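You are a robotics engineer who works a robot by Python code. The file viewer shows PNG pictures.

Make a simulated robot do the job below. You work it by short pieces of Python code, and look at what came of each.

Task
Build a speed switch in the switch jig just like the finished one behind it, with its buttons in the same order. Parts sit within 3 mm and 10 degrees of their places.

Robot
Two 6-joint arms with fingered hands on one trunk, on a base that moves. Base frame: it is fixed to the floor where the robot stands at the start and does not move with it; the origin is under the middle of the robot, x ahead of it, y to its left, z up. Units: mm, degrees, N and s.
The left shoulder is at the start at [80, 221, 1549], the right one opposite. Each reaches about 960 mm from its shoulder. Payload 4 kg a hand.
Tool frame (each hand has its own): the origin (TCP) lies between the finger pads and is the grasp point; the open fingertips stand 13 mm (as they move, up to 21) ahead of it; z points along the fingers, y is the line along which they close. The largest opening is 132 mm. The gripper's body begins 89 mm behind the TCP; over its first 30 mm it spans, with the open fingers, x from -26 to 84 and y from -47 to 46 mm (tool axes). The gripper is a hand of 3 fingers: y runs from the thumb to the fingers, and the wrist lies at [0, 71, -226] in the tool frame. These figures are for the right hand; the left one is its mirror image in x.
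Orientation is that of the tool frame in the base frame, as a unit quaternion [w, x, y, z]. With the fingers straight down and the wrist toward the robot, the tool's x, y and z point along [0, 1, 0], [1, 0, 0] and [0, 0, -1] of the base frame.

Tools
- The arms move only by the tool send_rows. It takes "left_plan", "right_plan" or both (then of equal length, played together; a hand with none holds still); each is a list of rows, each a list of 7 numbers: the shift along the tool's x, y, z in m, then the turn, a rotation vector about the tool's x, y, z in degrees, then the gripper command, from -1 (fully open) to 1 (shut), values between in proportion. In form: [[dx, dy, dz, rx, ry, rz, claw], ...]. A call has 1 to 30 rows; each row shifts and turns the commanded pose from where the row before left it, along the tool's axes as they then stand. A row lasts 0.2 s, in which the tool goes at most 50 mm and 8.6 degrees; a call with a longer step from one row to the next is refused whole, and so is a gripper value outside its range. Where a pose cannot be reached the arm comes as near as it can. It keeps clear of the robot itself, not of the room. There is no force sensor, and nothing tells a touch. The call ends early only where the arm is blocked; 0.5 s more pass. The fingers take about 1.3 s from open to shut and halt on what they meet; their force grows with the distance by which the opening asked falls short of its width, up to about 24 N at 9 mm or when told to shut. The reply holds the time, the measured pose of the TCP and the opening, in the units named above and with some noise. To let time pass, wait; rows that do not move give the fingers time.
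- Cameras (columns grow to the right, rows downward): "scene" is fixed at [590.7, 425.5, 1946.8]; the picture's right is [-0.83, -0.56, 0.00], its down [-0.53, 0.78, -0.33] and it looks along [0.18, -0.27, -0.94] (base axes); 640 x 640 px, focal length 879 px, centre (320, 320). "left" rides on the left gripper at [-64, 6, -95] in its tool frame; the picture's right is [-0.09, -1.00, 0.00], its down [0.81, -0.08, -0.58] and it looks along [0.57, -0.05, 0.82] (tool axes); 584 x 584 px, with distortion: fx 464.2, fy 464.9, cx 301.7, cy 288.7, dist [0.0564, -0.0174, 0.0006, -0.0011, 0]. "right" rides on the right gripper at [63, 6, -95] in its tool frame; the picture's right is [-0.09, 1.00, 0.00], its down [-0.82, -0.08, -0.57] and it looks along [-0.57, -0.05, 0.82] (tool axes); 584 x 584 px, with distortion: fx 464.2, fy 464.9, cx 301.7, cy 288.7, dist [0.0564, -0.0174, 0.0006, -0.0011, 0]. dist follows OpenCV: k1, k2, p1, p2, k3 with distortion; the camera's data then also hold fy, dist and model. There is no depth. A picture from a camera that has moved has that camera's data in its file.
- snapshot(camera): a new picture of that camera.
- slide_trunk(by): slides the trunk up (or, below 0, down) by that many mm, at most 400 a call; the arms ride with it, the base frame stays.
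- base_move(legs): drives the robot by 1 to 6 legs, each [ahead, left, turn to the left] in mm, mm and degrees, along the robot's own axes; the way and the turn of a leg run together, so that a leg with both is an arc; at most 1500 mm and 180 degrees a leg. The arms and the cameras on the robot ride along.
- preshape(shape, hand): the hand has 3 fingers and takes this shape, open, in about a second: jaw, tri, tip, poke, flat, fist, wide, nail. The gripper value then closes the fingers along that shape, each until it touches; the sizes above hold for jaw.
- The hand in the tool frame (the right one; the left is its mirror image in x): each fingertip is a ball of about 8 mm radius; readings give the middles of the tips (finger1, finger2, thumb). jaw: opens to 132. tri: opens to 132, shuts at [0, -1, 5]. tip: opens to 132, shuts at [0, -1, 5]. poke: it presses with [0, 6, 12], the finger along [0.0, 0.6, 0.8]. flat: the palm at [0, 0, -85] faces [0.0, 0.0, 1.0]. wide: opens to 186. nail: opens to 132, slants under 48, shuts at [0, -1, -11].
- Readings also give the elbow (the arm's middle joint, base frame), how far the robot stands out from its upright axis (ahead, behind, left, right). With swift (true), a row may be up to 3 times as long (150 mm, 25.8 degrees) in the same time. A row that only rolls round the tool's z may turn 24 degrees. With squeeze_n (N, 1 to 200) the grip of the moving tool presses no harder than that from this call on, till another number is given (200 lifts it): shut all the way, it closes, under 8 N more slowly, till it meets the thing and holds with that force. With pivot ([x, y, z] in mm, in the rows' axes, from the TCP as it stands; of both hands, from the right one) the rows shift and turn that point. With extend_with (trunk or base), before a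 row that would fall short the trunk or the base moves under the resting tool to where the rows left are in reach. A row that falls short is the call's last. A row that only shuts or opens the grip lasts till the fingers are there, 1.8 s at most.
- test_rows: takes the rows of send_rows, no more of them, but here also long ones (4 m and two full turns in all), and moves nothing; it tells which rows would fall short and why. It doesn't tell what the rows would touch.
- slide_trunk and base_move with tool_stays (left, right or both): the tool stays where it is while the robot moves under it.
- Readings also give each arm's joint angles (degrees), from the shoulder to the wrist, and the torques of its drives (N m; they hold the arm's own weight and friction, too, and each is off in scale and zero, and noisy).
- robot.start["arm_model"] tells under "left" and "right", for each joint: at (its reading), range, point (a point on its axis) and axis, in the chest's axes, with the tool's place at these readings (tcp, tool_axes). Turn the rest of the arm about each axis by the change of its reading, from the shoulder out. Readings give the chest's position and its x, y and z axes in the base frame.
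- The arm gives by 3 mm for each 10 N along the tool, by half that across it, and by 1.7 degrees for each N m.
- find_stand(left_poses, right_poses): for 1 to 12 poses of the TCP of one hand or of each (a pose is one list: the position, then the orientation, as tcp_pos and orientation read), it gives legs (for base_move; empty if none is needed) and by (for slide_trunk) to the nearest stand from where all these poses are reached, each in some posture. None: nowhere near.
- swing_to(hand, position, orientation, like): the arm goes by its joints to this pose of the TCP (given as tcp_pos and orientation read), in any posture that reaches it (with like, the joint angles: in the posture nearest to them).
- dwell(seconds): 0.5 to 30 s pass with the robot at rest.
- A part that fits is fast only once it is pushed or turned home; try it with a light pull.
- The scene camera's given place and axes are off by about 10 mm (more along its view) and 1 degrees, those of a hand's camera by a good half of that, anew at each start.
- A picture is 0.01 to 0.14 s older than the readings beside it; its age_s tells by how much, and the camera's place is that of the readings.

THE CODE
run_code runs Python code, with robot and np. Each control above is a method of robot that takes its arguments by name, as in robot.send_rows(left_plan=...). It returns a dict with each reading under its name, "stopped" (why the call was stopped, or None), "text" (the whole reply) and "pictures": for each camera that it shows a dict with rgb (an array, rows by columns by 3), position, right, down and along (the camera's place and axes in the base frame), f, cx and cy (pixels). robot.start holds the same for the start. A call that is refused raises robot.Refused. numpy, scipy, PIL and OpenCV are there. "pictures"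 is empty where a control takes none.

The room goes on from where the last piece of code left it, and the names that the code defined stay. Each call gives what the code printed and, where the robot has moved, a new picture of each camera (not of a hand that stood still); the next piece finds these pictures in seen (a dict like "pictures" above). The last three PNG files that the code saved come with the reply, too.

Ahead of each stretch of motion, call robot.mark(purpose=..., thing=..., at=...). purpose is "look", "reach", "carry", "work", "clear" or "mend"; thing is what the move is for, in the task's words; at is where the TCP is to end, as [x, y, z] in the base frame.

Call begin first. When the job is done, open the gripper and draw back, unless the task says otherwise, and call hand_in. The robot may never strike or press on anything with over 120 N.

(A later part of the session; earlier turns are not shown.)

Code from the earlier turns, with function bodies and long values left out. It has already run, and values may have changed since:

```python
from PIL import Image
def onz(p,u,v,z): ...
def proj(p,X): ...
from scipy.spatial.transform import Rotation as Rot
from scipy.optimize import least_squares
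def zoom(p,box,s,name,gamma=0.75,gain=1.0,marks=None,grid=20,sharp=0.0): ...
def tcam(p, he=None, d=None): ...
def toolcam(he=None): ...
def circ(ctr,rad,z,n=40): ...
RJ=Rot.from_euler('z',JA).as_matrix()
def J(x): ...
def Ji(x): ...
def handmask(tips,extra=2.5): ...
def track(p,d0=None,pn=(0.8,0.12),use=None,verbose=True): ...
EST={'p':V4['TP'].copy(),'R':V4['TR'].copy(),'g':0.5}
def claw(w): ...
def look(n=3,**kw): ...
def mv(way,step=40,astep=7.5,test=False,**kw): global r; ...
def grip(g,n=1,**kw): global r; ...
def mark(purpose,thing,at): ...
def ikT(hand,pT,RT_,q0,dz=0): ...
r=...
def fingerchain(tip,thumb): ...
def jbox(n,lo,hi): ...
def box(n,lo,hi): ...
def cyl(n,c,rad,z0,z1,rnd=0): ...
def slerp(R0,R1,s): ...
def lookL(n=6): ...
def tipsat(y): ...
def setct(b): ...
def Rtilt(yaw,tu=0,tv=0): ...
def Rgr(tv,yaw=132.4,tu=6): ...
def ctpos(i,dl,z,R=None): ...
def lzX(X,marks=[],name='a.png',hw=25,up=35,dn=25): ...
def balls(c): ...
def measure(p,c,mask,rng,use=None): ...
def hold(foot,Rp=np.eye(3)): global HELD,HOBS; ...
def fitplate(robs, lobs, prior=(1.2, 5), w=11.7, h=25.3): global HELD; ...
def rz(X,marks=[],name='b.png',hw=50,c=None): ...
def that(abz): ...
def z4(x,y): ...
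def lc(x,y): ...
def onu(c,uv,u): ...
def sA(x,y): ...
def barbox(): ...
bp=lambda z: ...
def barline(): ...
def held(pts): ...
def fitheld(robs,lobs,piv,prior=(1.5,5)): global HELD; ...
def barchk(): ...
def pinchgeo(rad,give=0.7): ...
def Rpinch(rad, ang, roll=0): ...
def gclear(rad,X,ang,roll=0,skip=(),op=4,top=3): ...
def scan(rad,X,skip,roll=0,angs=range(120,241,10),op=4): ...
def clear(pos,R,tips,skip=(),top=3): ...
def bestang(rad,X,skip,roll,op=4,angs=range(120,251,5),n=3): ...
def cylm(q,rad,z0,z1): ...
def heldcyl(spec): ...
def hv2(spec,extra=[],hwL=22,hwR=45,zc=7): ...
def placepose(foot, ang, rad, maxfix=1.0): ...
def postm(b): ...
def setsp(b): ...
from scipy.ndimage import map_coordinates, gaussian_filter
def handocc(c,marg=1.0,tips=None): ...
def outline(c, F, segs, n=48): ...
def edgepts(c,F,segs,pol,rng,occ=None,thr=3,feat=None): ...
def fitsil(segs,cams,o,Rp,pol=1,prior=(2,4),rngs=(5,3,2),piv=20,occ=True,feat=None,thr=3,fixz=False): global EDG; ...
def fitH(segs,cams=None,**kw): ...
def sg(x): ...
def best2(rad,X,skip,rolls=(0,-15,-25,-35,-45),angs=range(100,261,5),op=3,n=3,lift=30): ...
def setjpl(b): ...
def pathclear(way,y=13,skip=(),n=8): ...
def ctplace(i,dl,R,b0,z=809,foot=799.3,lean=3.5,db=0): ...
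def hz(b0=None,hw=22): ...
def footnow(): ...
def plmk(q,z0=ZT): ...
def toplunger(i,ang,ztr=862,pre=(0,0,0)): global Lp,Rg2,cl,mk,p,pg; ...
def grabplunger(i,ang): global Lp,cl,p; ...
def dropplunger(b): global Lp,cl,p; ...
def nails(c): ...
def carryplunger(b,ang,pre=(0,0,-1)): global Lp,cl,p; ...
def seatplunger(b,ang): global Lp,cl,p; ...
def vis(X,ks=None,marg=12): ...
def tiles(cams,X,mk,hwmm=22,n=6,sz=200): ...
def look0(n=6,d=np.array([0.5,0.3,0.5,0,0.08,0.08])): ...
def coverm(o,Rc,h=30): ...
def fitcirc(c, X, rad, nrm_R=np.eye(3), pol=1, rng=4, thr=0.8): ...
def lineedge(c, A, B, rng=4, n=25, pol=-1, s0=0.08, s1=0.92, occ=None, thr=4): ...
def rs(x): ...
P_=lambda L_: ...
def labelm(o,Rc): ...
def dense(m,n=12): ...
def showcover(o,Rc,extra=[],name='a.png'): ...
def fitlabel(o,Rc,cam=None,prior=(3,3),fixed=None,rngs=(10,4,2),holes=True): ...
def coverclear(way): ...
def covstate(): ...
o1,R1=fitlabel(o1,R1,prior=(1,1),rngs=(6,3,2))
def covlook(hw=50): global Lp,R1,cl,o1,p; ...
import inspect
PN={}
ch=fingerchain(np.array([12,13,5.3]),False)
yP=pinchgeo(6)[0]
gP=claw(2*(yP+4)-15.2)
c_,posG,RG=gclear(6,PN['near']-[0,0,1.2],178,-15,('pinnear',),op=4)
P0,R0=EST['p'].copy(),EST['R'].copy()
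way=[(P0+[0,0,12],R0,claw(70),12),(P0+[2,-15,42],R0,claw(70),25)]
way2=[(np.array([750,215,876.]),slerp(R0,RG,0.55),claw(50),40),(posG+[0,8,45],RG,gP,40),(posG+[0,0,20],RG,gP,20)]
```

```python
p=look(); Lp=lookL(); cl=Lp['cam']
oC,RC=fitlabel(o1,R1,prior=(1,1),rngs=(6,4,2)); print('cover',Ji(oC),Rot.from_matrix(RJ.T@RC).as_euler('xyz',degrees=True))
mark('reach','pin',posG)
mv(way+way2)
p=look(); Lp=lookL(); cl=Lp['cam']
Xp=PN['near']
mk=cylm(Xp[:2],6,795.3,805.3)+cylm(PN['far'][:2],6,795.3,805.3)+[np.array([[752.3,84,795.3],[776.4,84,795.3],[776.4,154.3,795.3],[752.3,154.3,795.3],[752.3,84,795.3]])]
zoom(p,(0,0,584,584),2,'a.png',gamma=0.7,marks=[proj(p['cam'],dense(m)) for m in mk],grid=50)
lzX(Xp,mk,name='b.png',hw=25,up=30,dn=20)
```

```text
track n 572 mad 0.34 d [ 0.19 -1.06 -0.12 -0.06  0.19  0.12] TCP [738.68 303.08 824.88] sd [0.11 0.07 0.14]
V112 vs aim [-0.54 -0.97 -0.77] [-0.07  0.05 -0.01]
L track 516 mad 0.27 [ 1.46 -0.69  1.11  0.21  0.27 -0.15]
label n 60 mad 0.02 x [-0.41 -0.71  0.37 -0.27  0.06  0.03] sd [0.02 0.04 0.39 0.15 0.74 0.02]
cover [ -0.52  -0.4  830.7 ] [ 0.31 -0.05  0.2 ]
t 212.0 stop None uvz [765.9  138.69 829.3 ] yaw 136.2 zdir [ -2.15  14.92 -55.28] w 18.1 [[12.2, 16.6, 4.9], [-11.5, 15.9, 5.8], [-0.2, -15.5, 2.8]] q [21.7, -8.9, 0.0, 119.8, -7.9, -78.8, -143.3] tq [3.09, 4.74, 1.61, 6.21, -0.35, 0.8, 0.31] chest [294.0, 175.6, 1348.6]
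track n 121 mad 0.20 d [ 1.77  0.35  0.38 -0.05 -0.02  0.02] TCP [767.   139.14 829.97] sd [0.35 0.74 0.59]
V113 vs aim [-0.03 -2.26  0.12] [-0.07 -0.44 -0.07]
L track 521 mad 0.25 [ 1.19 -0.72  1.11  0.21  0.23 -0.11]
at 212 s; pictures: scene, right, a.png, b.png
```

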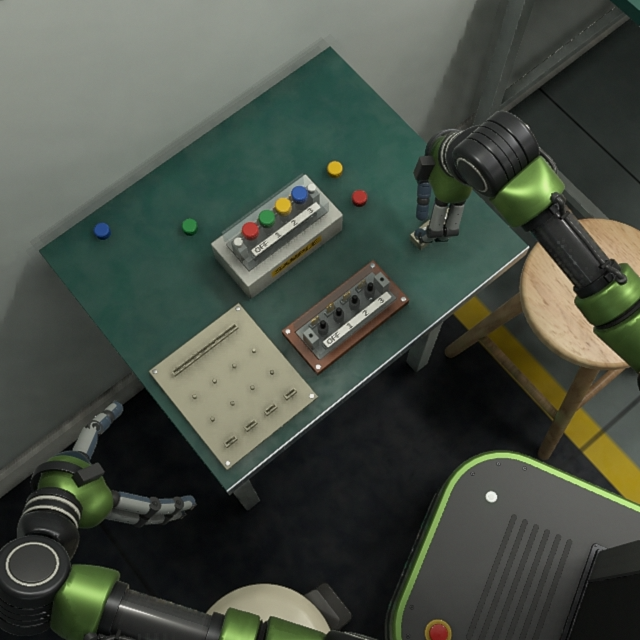

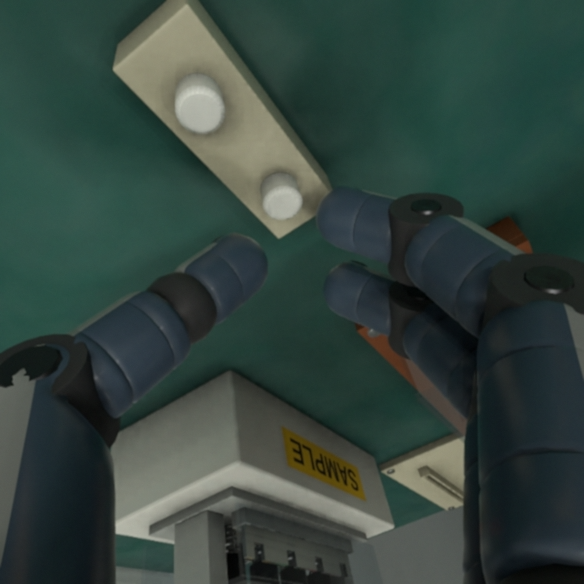

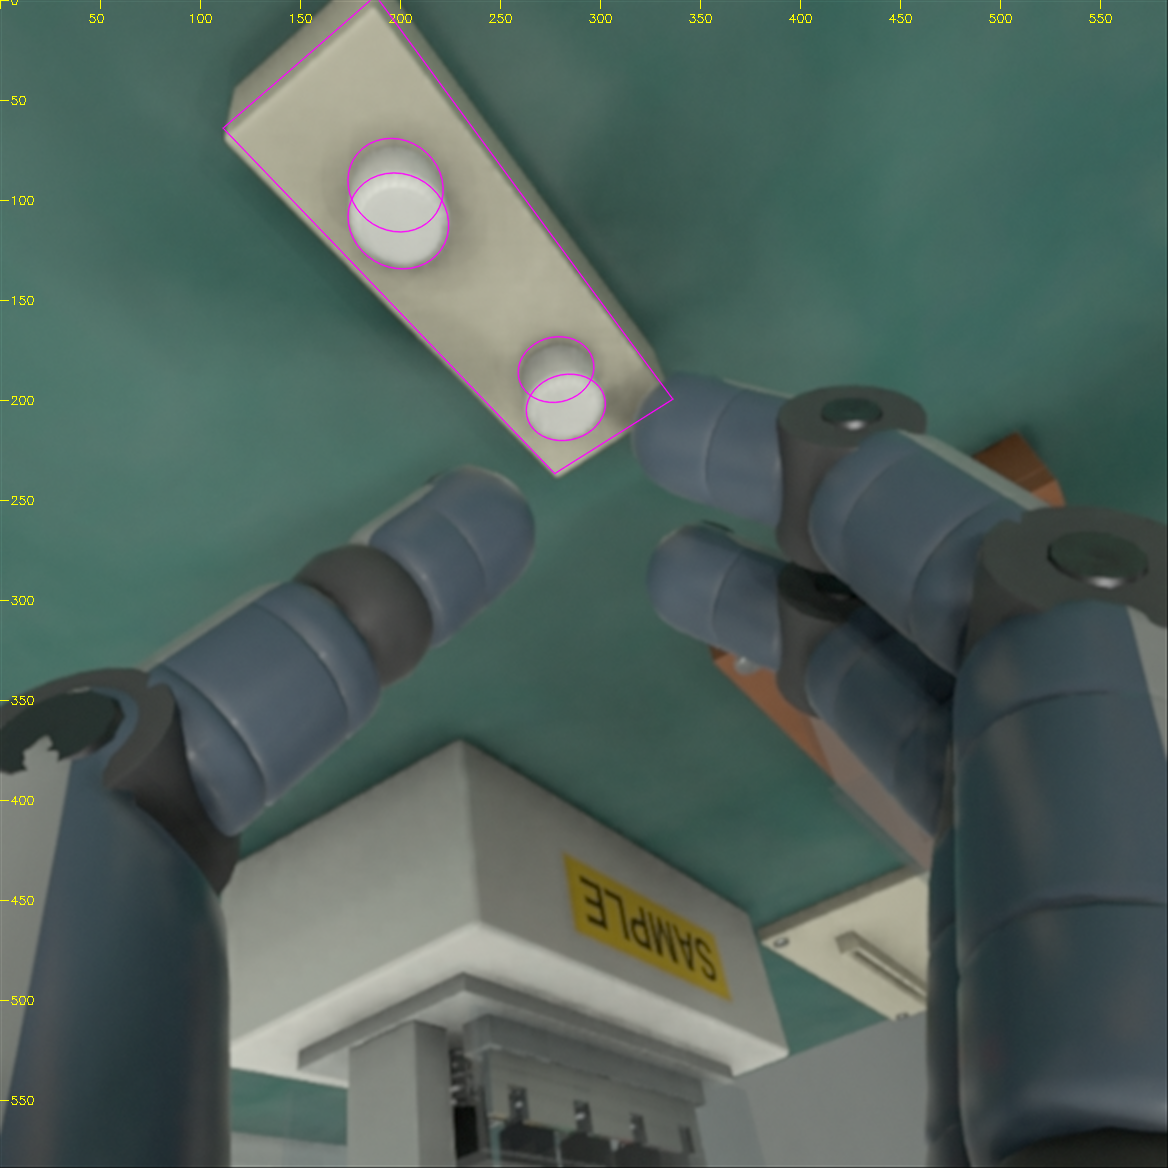

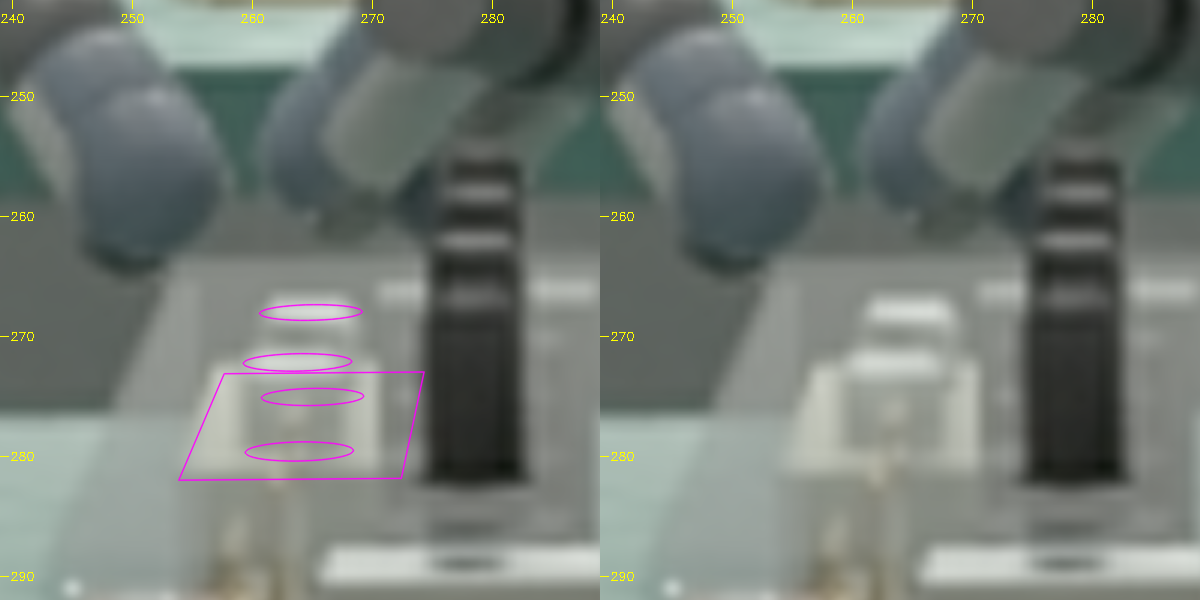

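```python
a=zoom(p,(160,55,240,145),7,None,gamma=0.9,sharp=1,grid=10); b=zoom(p,(245,155,325,245),7,None,gamma=0.9,sharp=1,grid=10)
Image.fromarray(np.hstack([a,b])).save('a.png')
a=zoom(p,(100,30,180,110),7,None,gamma=0.8,sharp=1,grid=10); b=zoom(p,(140,0,220,80),7,None,gamma=0.8,sharp=1,grid=10)
Image.fromarray(np.hstack([a,b])).save('b.png')
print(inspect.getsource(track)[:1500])
```

```text
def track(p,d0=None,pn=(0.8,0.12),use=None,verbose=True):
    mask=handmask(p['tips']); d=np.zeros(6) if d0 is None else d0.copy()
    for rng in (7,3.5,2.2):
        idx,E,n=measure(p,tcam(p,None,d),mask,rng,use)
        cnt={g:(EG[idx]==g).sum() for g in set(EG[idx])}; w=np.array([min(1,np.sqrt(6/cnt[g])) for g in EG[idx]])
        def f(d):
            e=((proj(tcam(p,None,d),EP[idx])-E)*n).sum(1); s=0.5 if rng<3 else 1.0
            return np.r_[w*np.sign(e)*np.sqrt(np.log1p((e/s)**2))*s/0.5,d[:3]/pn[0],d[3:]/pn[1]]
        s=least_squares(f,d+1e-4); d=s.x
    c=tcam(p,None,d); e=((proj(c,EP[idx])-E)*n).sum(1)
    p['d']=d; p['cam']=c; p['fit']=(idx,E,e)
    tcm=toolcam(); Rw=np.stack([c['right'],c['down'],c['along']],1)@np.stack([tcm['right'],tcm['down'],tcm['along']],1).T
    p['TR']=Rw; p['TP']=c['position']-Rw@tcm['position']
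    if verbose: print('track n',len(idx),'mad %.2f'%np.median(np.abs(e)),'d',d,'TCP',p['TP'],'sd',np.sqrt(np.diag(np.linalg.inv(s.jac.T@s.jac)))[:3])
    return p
at 212 s; pictures: a.png, b.png
```

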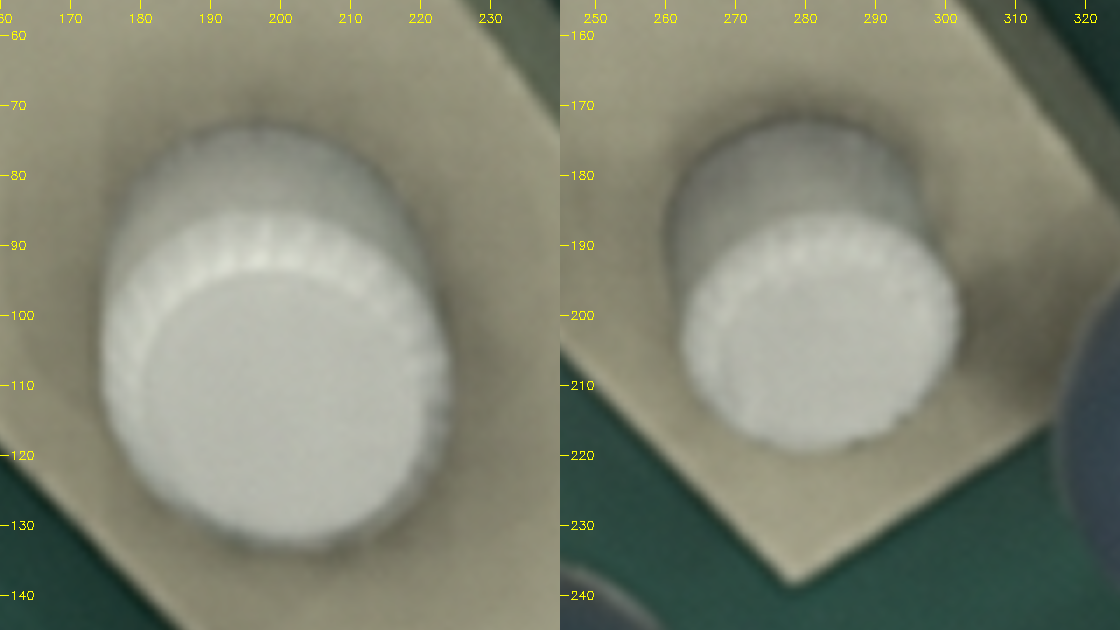

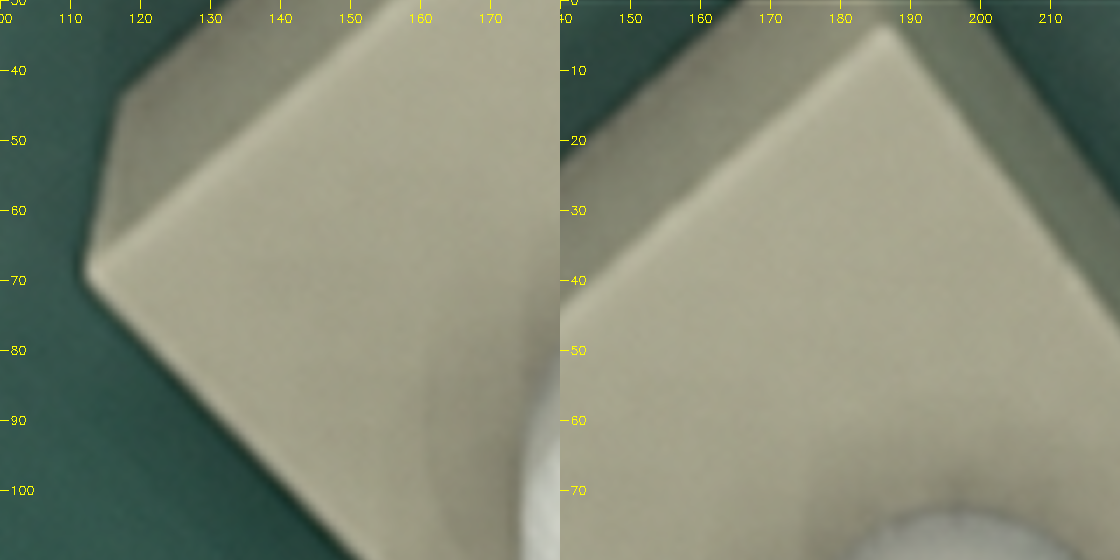

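```python
c=p['cam']
def ext(q,rad,z):
    U=proj(c,circ(q,rad,z,200)); return U[:,0].min(),U[:,0].max(),U[:,1].min(),U[:,1].max()
def f(x):
    uf,vf,un,vn,zt,h,ch,rt,rr=x; o=[]
    b=ext((uf,vf),rr,zt-h); m=ext((uf,vf),rr,zt-ch); t=ext((uf,vf),rt,zt)
    o+=[b[2]-72.3,m[2]-85.3,m[0]-174.5,m[1]-224.4,max(m[3],t[3])-133.3,t[0]-180.1,t[1]-220.6,t[2]-93.3]
    b=ext((un,vn),rr,zt-h); m=ext((un,vn),rr,zt-ch); t=ext((un,vn),rt,zt)
    o+=[b[2]-171.7,b[0]-260.2,m[2]-185.3,m[0]-262.3,m[1]-302.2,max(m[3],t[3])-219.3,t[0]-267.3,t[2]-192]
    o+=[(rr-6)*10,(np.hypot(uf-un,vf-vn)-36)*3,(zt-805.3)*0.3]
    return np.array(o)
s=least_squares(f,[764.8,101.2,764.3,137.3,805.3,9,1.2,4.8,6]); print(s.x,s.fun)
for z in (795,796,797):
    A=[onz(c,*px,z) for px in [(112.2,68.6),(186.8,3.3),(278.2,238.8)]]; print(z,A,np.linalg.norm(A[0]-A[1]),np.linalg.norm(A[0]-A[2]))
A=onz(c,112.2,68.6,796); print([ (z,proj(c,np.r_[A[:2],z])) for z in (780,781.7,783)])
```

```text
[764.7  101.41 764.31 137.41 806.08   8.91   1.5    4.82   6.01] [ 0.13  0.02  0.14  0.41 -0.06 -0.27 -0.27 -0.09 -0.02 -0.5   0.32  0.4   0.02 -0.42  0.05  0.08  0.15 -0.01  0.23]
795 [array([777.19,  84.92, 795.  ]), array([753.26,  84.78, 795.  ]), array([776.79, 155.63, 795.  ])] 23.93627240178741 70.70677469301928
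796 [array([776.83,  84.71, 796.  ]), array([753.09,  84.57, 796.  ]), array([776.42, 154.84, 796.  ])] 23.742977350167823 70.13578897583139
797 [array([776.46,  84.49, 797.  ]), array([752.91,  84.35, 797.  ]), array([776.06, 154.06, 797.  ])] 23.549682298548234 69.56480325864352
[(780, array([117.35,  43.85])), (781.7, array([116.85,  46.28])), (783, array([116.46,  48.16]))]
at 212 s; pictures: none, as the robot has not moved
```

```python
ZH=795.8
PN['far']=np.array([764.7,101.4,806.0]); PN['near']=np.array([764.3,137.4,806.0])
A,B,C=[onz(c,*px,ZH) for px in [(112.2,68.6),(186.8,3.3),(278.2,238.8)]]; HC=np.array([A,B,B+C-A,C]); print(HC)
box('holder',(752.7,84.6,781.7),(776.7,155,ZH))
for k in PN: cyl('pin'+k,PN[k][:2],6,ZH,806)
def holderpts(pins):
    Pm=[];Tn=[]
    for i in range(4):
        a_,b_=HC[i],HC[(i+1)%4]
        for s_ in np.linspace(.08,.92,14): Pm.append(a_+(b_-a_)*s_); Tn.append((b_-a_)/np.linalg.norm(b_-a_))
    for k in pins:
        for t in np.linspace(0,2*np.pi,24,endpoint=False): Pm.append(PN[k]+[6*np.cos(t),6*np.sin(t),-1.4]); Tn.append([-np.sin(t),np.cos(t),0])
    return np.array(Pm),np.array(Tn)
def trackH(p,pins=('far','near'),d=None,pn=(1.5,0.1),rngs=(8,4,2.5)):
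    Pm,Tn=holderpts(pins); mask=handmask(p['tips']); g=gaussian_filter(np.sqrt(p['rgb'].astype(float).mean(2))*16,0.7); d=np.array([0.5,0.3,0.5,0,0.05,0.05]) if d is None else d; d0=d.copy()
    for rng in rngs:
        c=tcam(p,None,d); U=proj(c,Pm); t_=proj(c,Pm+Tn*0.2)-U; t_/=np.linalg.norm(t_,axis=1)[:,None]; N=np.stack([t_[:,1],-t_[:,0]],1); ts=np.arange(-rng,rng+.01,.25); I=[];E=[]
        for i,(u,n) in enumerate(zip(U,N)):
            Q=u+ts[:,None]*n
            if Q.min()<2 or Q.max()>581 or mask[np.round(Q[:,1]).astype(int),np.round(Q[:,0]).astype(int)].any(): continue
            v=np.abs(np.gradient(map_coordinates(g,[Q[:,1],Q[:,0]],order=3,prefilter=False),ts)); k=np.argmax(v*np.exp(-(ts/rng)**2*.5))
            if 0<k<len(ts)-1 and v[k]>3.5: I.append(i);E.append(Q[k])
        E=np.array(E)
        def f(x): return np.r_[((proj(tcam(p,None,x),Pm[I])-E)*N[I]).sum(1)/0.7,(x-d0)[:3]/pn[0],(x-d0)[3:]/pn[1]]
        s=least_squares(f,d+1e-4,loss='soft_l1'); d=s.x
    c=tcam(p,None,d); p['cam']=c; p['d']=d
    tcm=toolcam(); Rw=np.stack([c['right'],c['down'],c['along']],1)@np.stack([tcm['right'],tcm['down'],tcm['along']],1).T
    p['TR']=Rw; p['TP']=c['position']-Rw@tcm['position']
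    print('trackH n',len(I),'mad %.2f'%(np.median(np.abs(s.fun))*.7),'d',d,'TCP',p['TP'],'sd',np.sqrt(np.diag(np.linalg.inv(s.jac.T@s.jac)))[:3],'vs EST',p['TP']-EST['p'])
    EST['p'],EST['R']=p['TP'].copy(),Rw.copy(); return p
p=trackH(p,d=p['d'].copy())
for ang in (150,160,178):
  for roll in (0,-8,-15):
    c_,pos,R=gclear(6,np.r_[PN['near'][:2],805.5],ang,roll,('pinnear',),op=4); print(ang,roll,c_[:2],clear(pos,R,tipsat(yP+4),('pinnear',),top=1))
```

```text
[[776.9   84.75 795.8 ]
 [753.12  84.61 795.8 ]
 [752.71 154.86 795.8 ]
 [776.5  155.   795.8 ]]
trackH n 97 mad 0.27 d [ 1.82  0.54  0.39 -0.08  0.01 -0.01] TCP [767.04 139.27 829.93] sd [0.23 0.19 0.22] vs EST [ 0.04  0.13 -0.04]
150 0 [(-0.6, 'holder'), (13.3, 'table')] [(-0.4, 'holder')]
150 -8 [(-1.1, 'holder'), (12.5, 'pinfar')] [(-1.1, 'holder')]
150 -15 [(-1.6, 'holder'), (11.3, 'pinfar')] [(-1.6, 'holder')]
160 0 [(-0.7, 'holder'), (13.3, 'table')] [(-0.4, 'holder')]
160 -8 [(-0.7, 'holder'), (13.0, 'table')] [(-0.7, 'holder')]
160 -15 [(-0.9, 'holder'), (12.5, 'table')] [(-0.2, 'holder')]
178 0 [(-0.7, 'holder'), (13.3, 'table')] [(0.8, 'holder')]
178 -8 [(-0.7, 'holder'), (13.0, 'table')] [(1.7, 'holder')]
178 -15 [(-0.9, 'holder'), (12.5, 'table')] [(1.7, 'holder')]
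at 212 s; pictures: none, as the robot has not moved
```

```python
c_,posG,RG=gclear(6,np.r_[PN['near'][:2],805.7],160,-5,('pinnear',),op=4)
mv([(posG+[0,0,5],RG,gP,8)],astep=6)
def lookH(pins=('far','near')):
    global p,Lp,cl
    p=look0(); p=trackH(p,pins); Lp=lookL(); cl=Lp['cam']
    y,m,n=pinchgeo(6); print('pinch centre',EST['p']+EST['R']@m)
    mk=sum([cylm(PN[k][:2],6,ZH+1,804.6) for k in pins],[])+[HC[[0,1,2,3,0]]]
    rz(PN[pins[-1]],mk,hw=70)
    lzX(PN[pins[-1]],mk+balls(cl),name='a.png',hw=25,up=30,dn=20)
lookH()
```

```text
t 213.3 stop None uvz [768.3  142.94 816.8 ] yaw 116.9 zdir [ -1.19   5.77 -57.  ] w 15.2 [[12.2, 16.6, 4.9], [-11.5, 15.9, 5.8], [0.6, -18.5, 4.5]] q [11.8, -6.0, 0.0, 115.1, -28.8, -88.2, -122.0] tq [2.64, 7.17, 2.04, 5.37, -0.74, 0.5, 0.26] chest [294.2, 175.8, 1348.6]
V114 (readings) vs aim [-0.58  1.59 -0.48] [-0.02  0.23 -0.09]
trackH n 92 mad 0.31 d [ 1.88 -0.37  0.77  0.13  0.08  0.09] TCP [769.28 142.5  815.55] sd [0.22 0.35 0.2 ] vs EST [ 1.38 -0.42  0.39]
L track 525 mad 0.23 [ 1.27 -0.63  1.16  0.24  0.23 -0.12]
pinch centre [765.07 138.59 810.63]
at 213 s; pictures: scene, right, b.png, a.png
```

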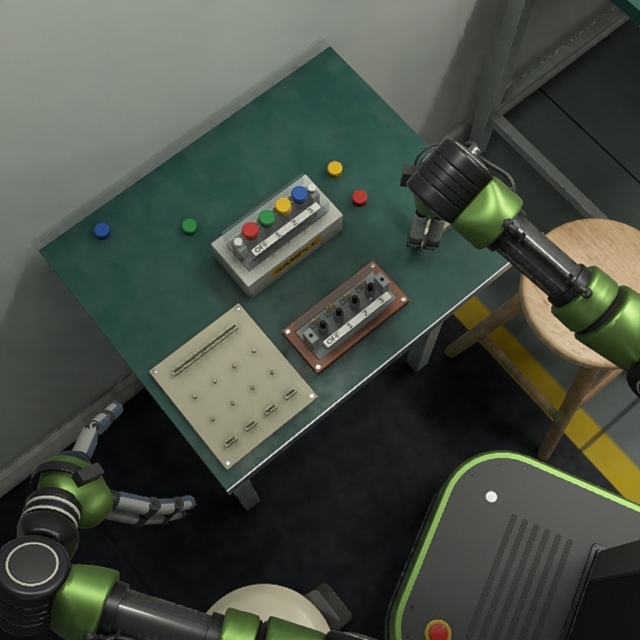

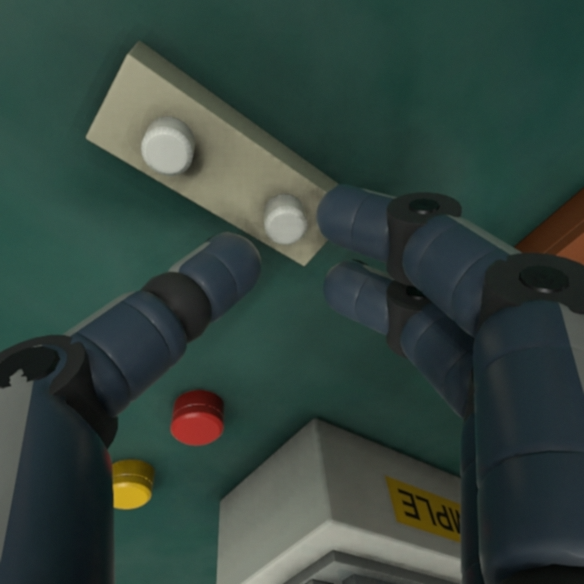

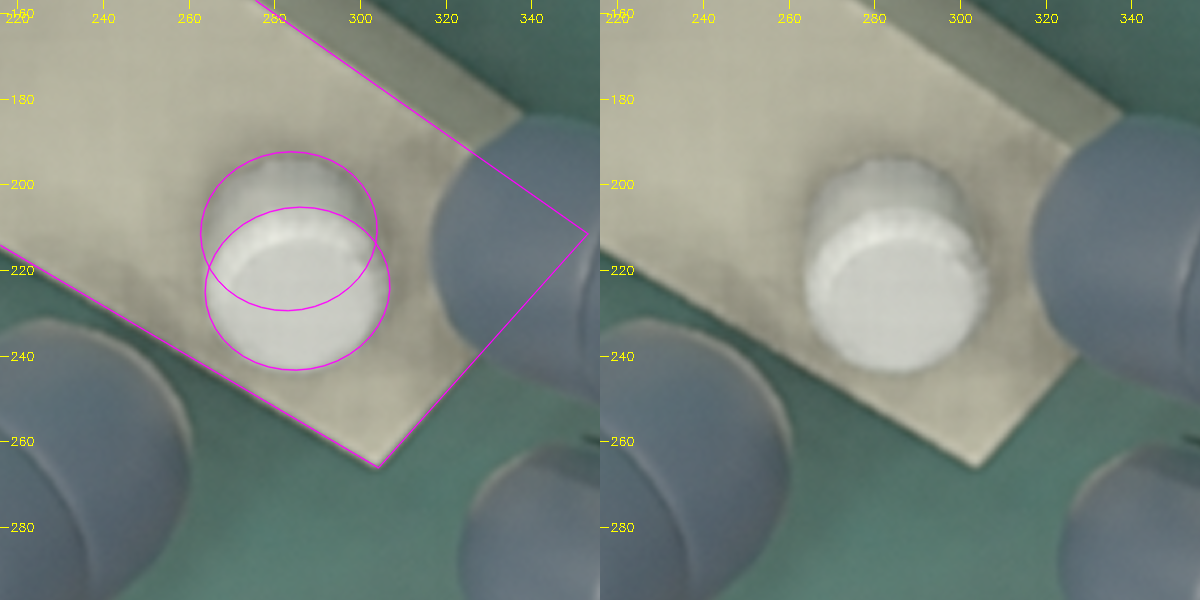

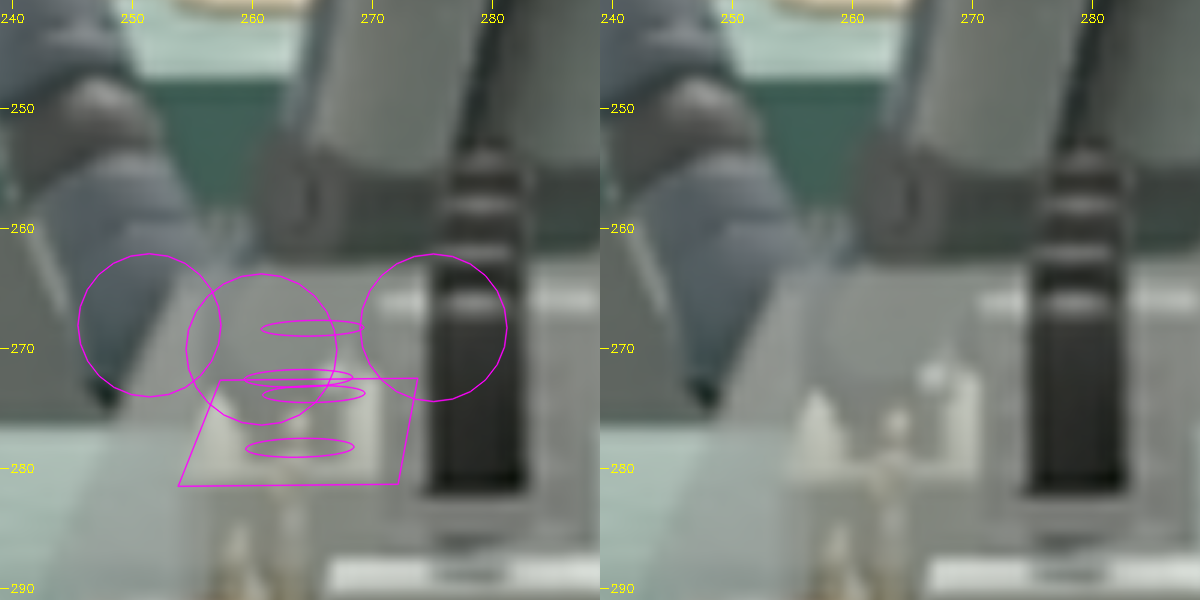

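```python
mv([(posG+[0,0,-0.1],RG,gP,3)])
lookH()
print(gclear.__name__, clear(EST['p'],EST['R'],np.array(r['right_fingertips']),top=4))
```

```text
t 214.2 stop None uvz [767.3  141.39 812.7 ] yaw 116.9 zdir [ -1.     5.89 -56.99] w 15.2 [[12.2, 16.6, 4.9], [-11.5, 15.9, 5.8], [0.6, -18.5, 4.5]] q [12.0, -6.4, 0.0, 114.6, -28.7, -87.4, -121.8] tq [3.29, 6.82, 1.72, 5.53, -0.51, 0.69, 0.08] chest [294.0, 175.8, 1348.6]
V115 (readings) vs aim [ 0.75  1.   -0.48] [ 0.05  0.19 -0.11]
trackH n 90 mad 0.28 d [-0.32 -0.62  1.74  0.07  0.09  0.14] TCP [768.35 141.6  811.35] sd [0.22 0.27 0.18] vs EST [-0.88 -0.73  1.29]
L track 524 mad 0.25 [ 1.32 -0.83  1.05  0.21  0.25 -0.13]
pinch centre [764.15 137.68 806.42]
gclear [(0.1, 'holder'), (4.3, 'pinnear'), (13.3, 'table'), (16.1, 'pinfar')]
at 214 s; pictures: scene, right, b.png, a.png
```

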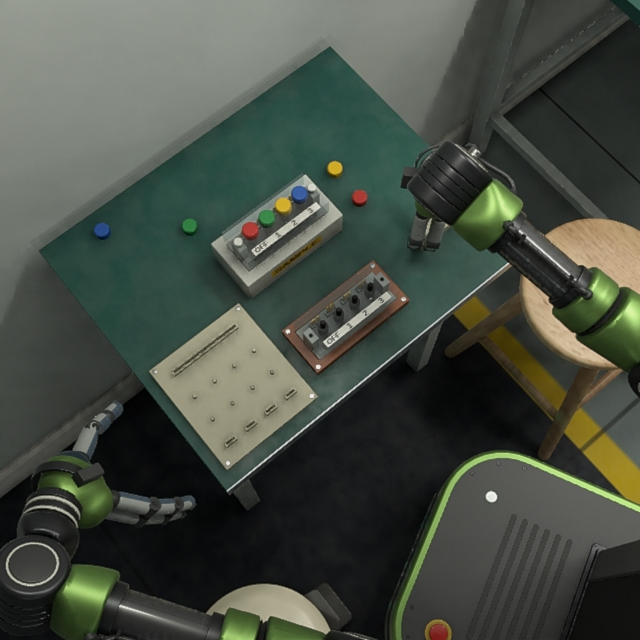

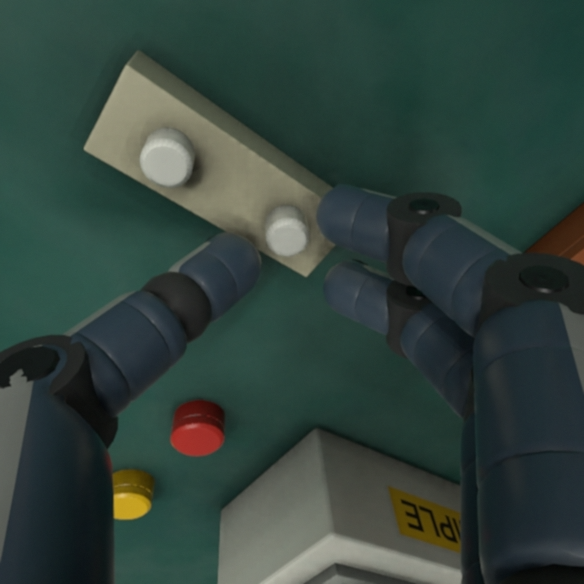

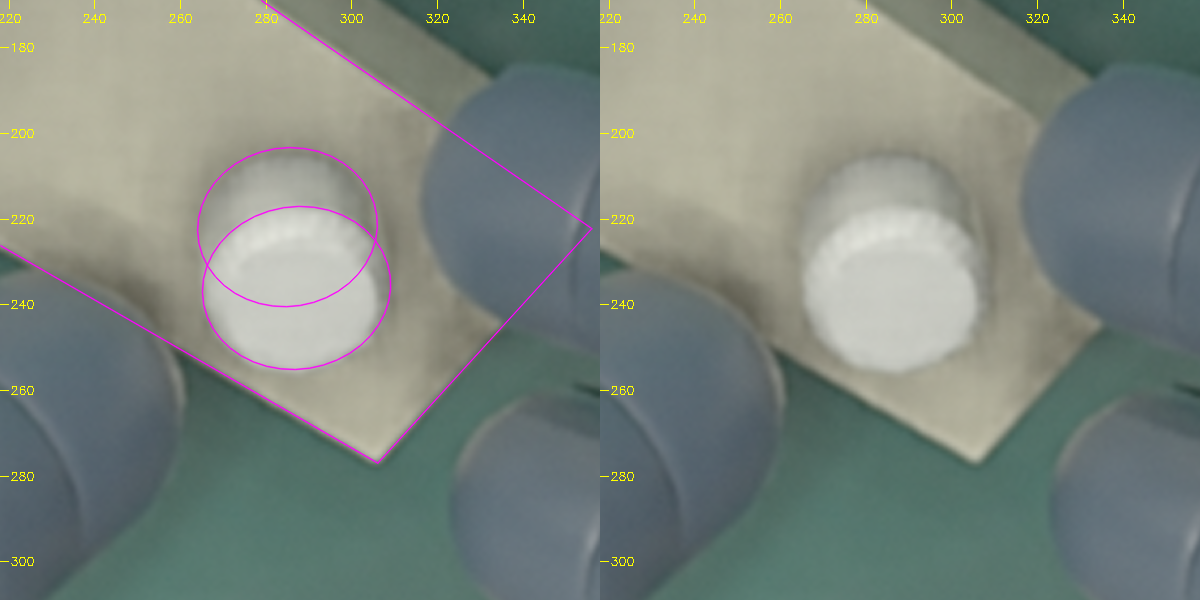

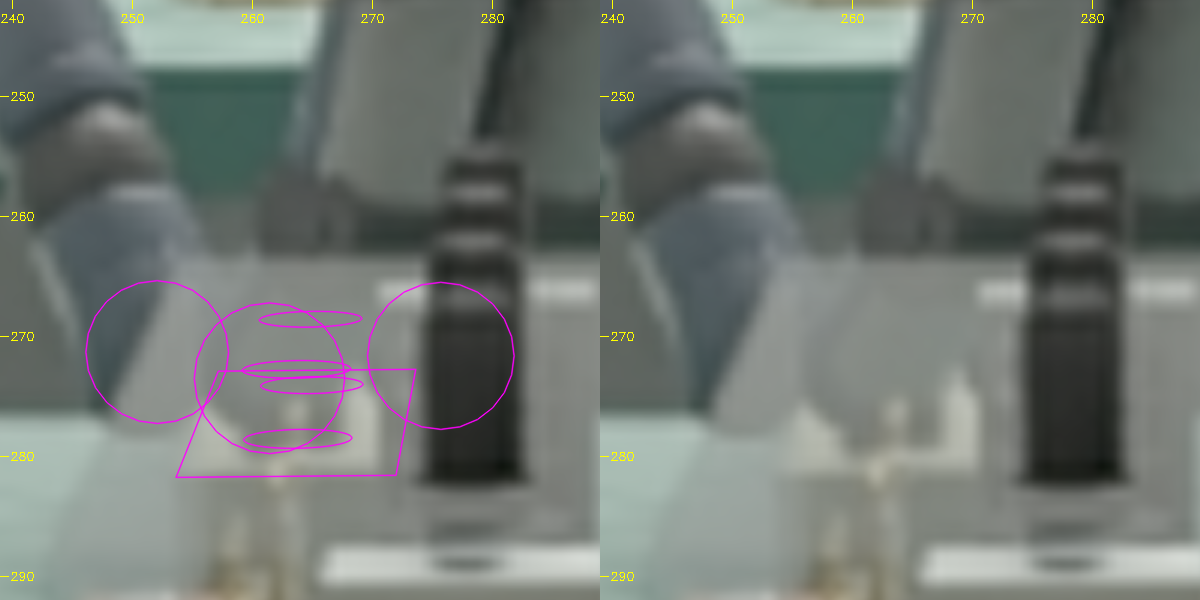

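```python
mv([(EST['p']+[0.1,-0.2,-1.7],EST['R'],gP,3)])
p=look0(); p=trackH(p); y,m,n=pinchgeo(6); print('pinch centre',EST['p']+EST['R']@m)
grip(1,squeeze_n=6)
lookH()
```

```text
t 214.7 stop None uvz [767.39 141.42 809.5 ] yaw 116.9 zdir [ -1.     5.89 -56.99] w 15.2 [[12.2, 16.6, 4.9], [-11.5, 15.9, 5.8], [0.6, -18.5, 4.5]] q [12.0, -6.4, 0.0, 114.4, -28.7, -87.2, -121.7] tq [3.07, 6.26, 0.95, 5.46, -0.74, 0.52, 0.21] chest [294.1, 175.8, 1348.6]
V116 (readings) vs aim [-2.02 -0.31 -1.12] [-0.05  0.05 -0.12]
trackH n 56 mad 0.46 d [ 0.92  0.23  2.16  0.08  0.06 -0.05] TCP [767.   141.04 810.27] sd [0.22 0.29 0.21] vs EST [ 0.57 -0.04  1.75]
pinch centre [762.78 137.15 805.34]
t 215.5 stop None uvz [766.   142.26 811.4 ] yaw 117.0 zdir [ -1.16   5.93 -56.98] w 5.7 [[12.2, 9.2, 6.7], [-12.8, 6.2, 5.2], [0.4, -18.0, 5.1]] q [11.9, -6.4, 0.0, 114.5, -28.6, -87.4, -121.8] tq [4.21, 6.29, 1.09, 4.51, -0.84, 0.43, 0.17] chest [292.8, 175.5, 1349.0]
V117 (readings) vs aim [-0.15  1.57  0.76] [ 0.01 -0.01  0.24]
trackH n 70 mad 0.48 d [ 1.42 -0.17  0.27  0.01  0.07  0.2 ] TCP [767.68 142.26 810.81] sd [0.22 0.24 0.26] vs EST [ 0.83 -0.35 -0.22]
L track 526 mad 0.24 [ 1.36 -0.6   1.23  0.2   0.26 -0.14]
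pinch centre [763.48 138.34 805.88]
at 216 s; pictures: scene, right, b.png, a.png
```

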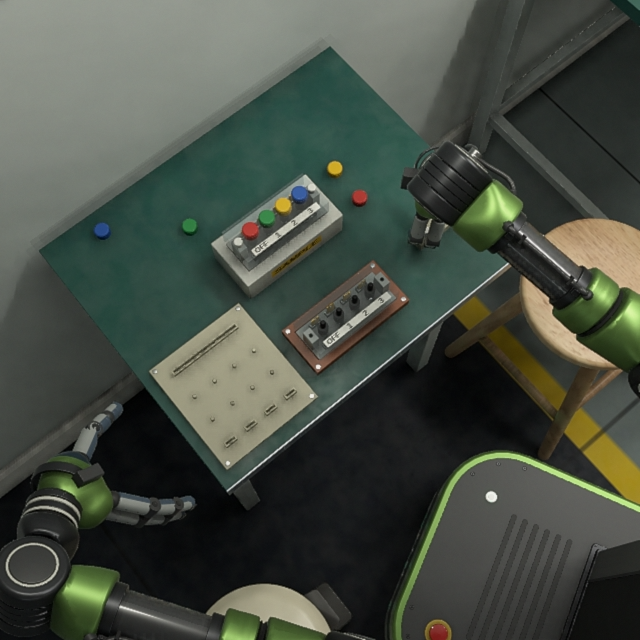

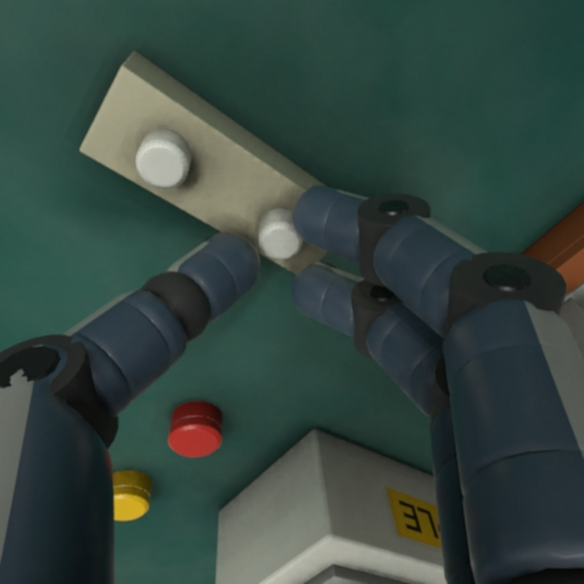

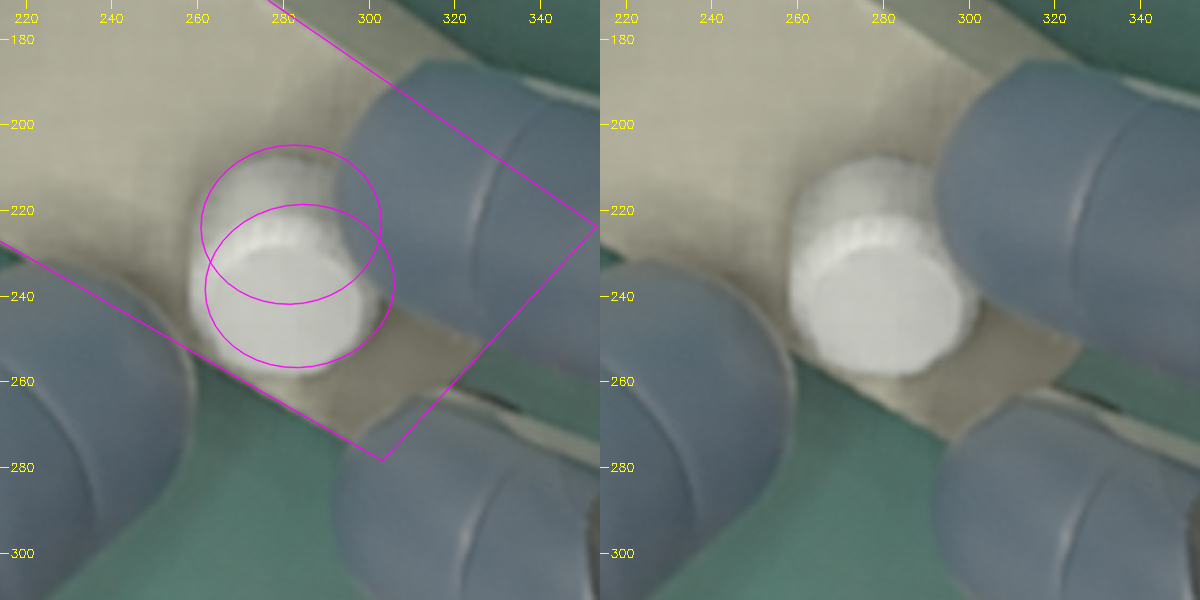

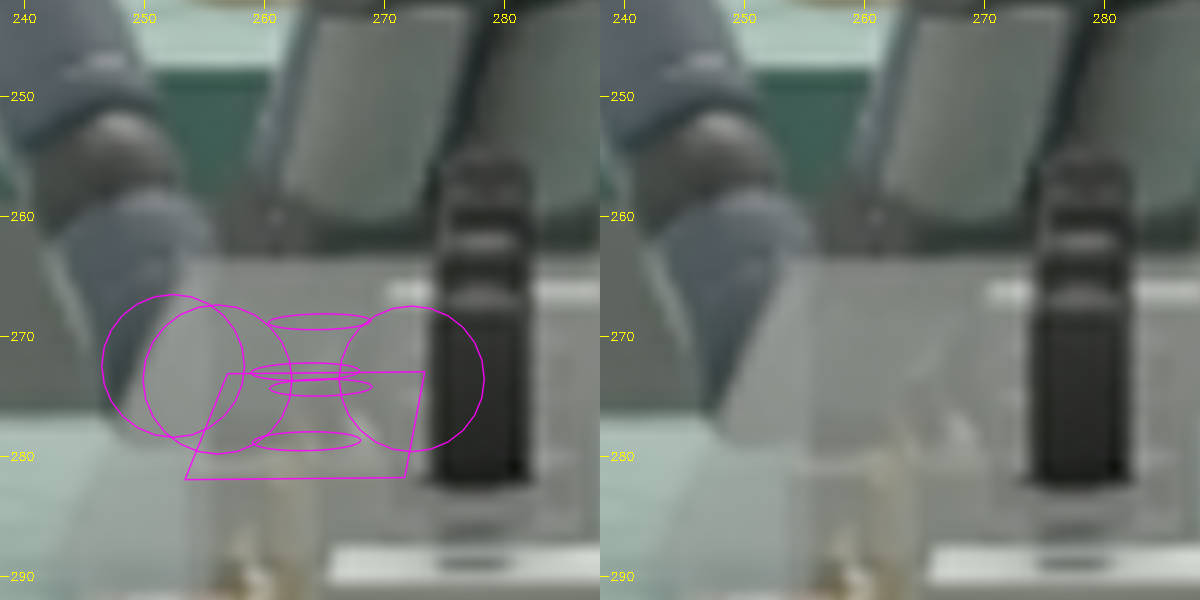

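```python
mv([(EST['p']+[0.3,-0.3,1.0],EST['R'],1,3)],squeeze_n=6)
lookH()
print(robot.snapshot(camera='right').get('right_fingertips'))
```

```text
t 216.0 stop None uvz [767.56 140.85 810.3 ] yaw 117.0 zdir [ -1.1    5.83 -56.99] w 8.0 [[11.7, 8.2, 4.6], [-11.7, 4.4, 3.2], [-0.1, -15.9, 4.7]] q [12.1, -6.3, 0.0, 114.4, -28.7, -87.1, -121.8] tq [2.99, 6.49, 2.04, 4.38, -0.3, -0.02, 0.01] chest [294.7, 174.9, 1348.9]
V118 (readings) vs aim [ 0.57 -0.77 -1.88] [-0.17 -0.04  0.  ]
trackH n 60 mad 0.26 d [ 1.41  0.25 -0.64  0.03  0.08  0.03] TCP [769.51 141.14 808.82] sd [0.22 0.22 0.29] vs EST [ 0.96 -0.05 -1.11]
L track 523 mad 0.24 [ 1.36 -0.91  0.97  0.23  0.2  -0.11]
pinch centre [765.31 137.21 803.9 ]
None
at 216 s; pictures: scene, b.png, a.png
```

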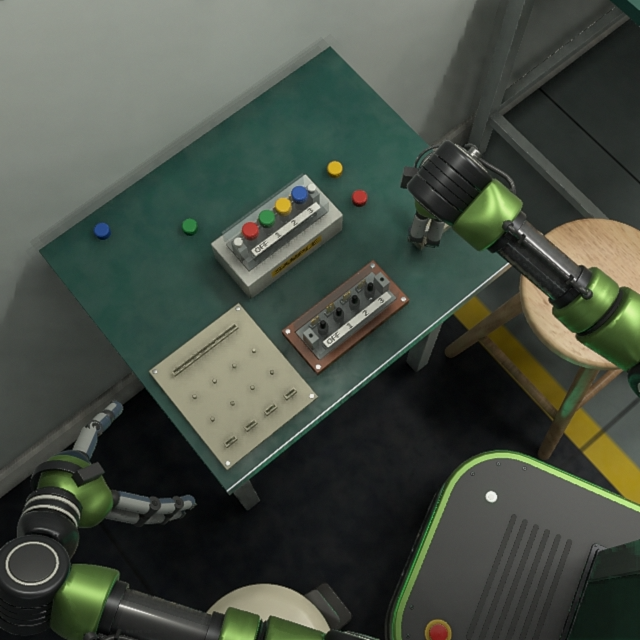

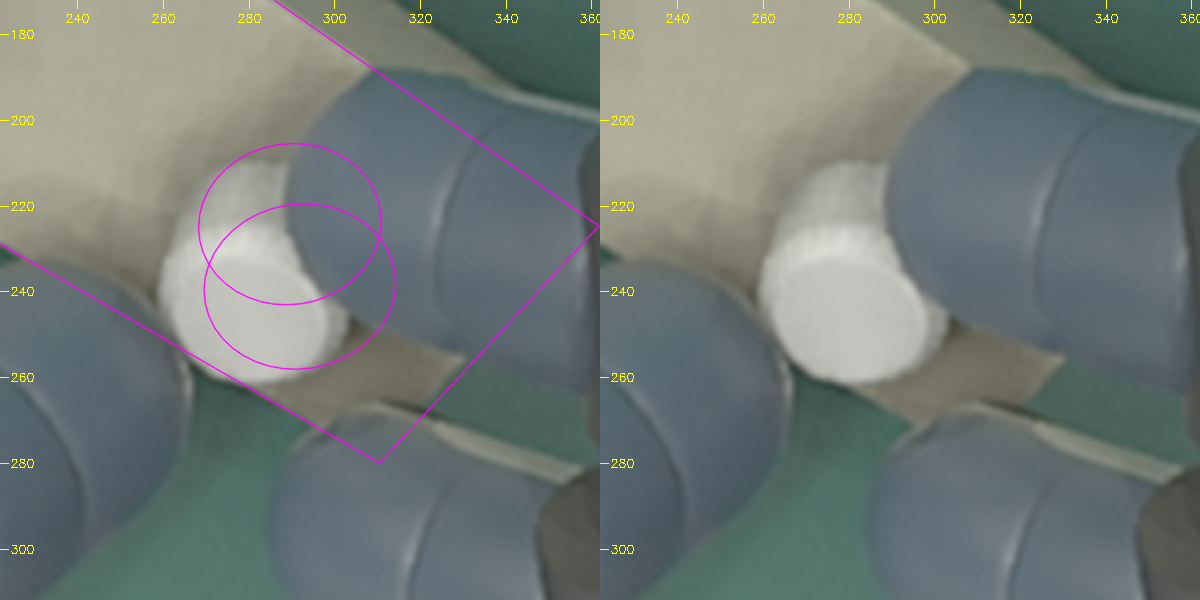

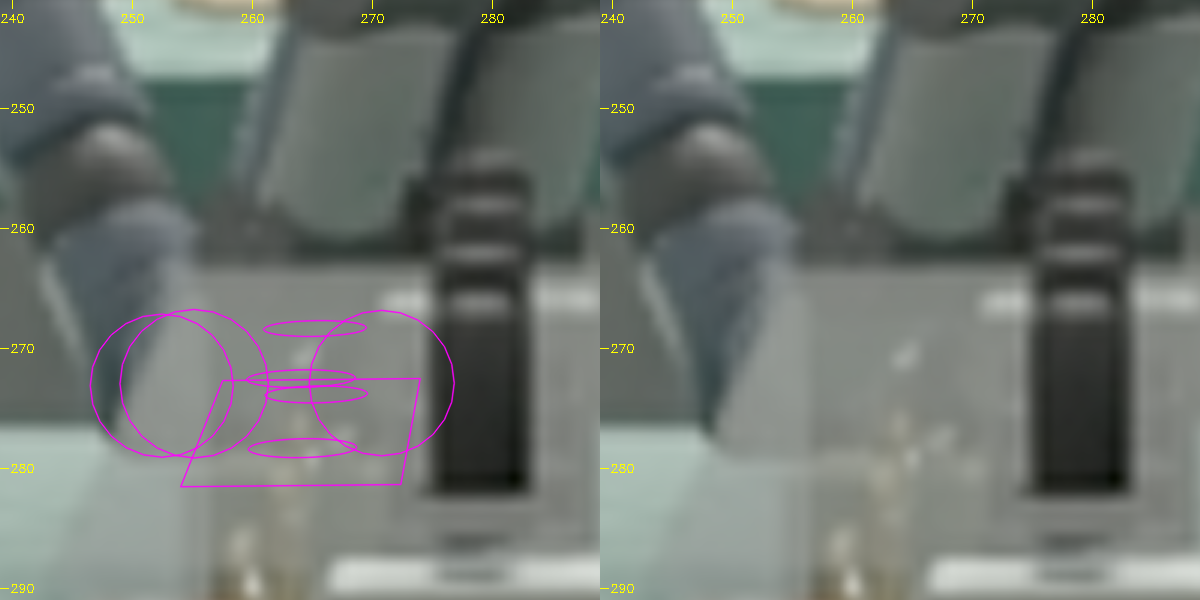

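```python
p=look0(); p=trackH(p,('far',)); c=p['cam']
tp=np.array(r['right_fingertips']); print('balls',tp@EST['R'].T+EST['p'])
def pinm(o,Rp,L=12):
    return [np.array(m)@Rp.T+o for m in [circ((0,0),4.8,0),circ((0,0),6,-1.4),circ((0,0),6,-9),circ((0,0),2.4,-10-L)]]
zoom(p,(245,195,325,275),12,'a.png',gamma=0.9,sharp=1.2,grid=10)
```

```text
V119 (readings) vs aim [-0.96  0.05  1.11] [-0.03  0.    0.05]
trackH n 56 mad 0.26 d [ 1.4   0.23 -0.59  0.04  0.08  0.  ] TCP [769.52 141.13 808.88] sd [0.23 0.24 0.34] vs EST [ 0.97 -0.06 -1.05]
balls [[755.28 139.53 804.41]
 [774.96 152.62 806.7 ]
 [780.38 130.17 802.8 ]]
at 216 s; pictures: a.png
```

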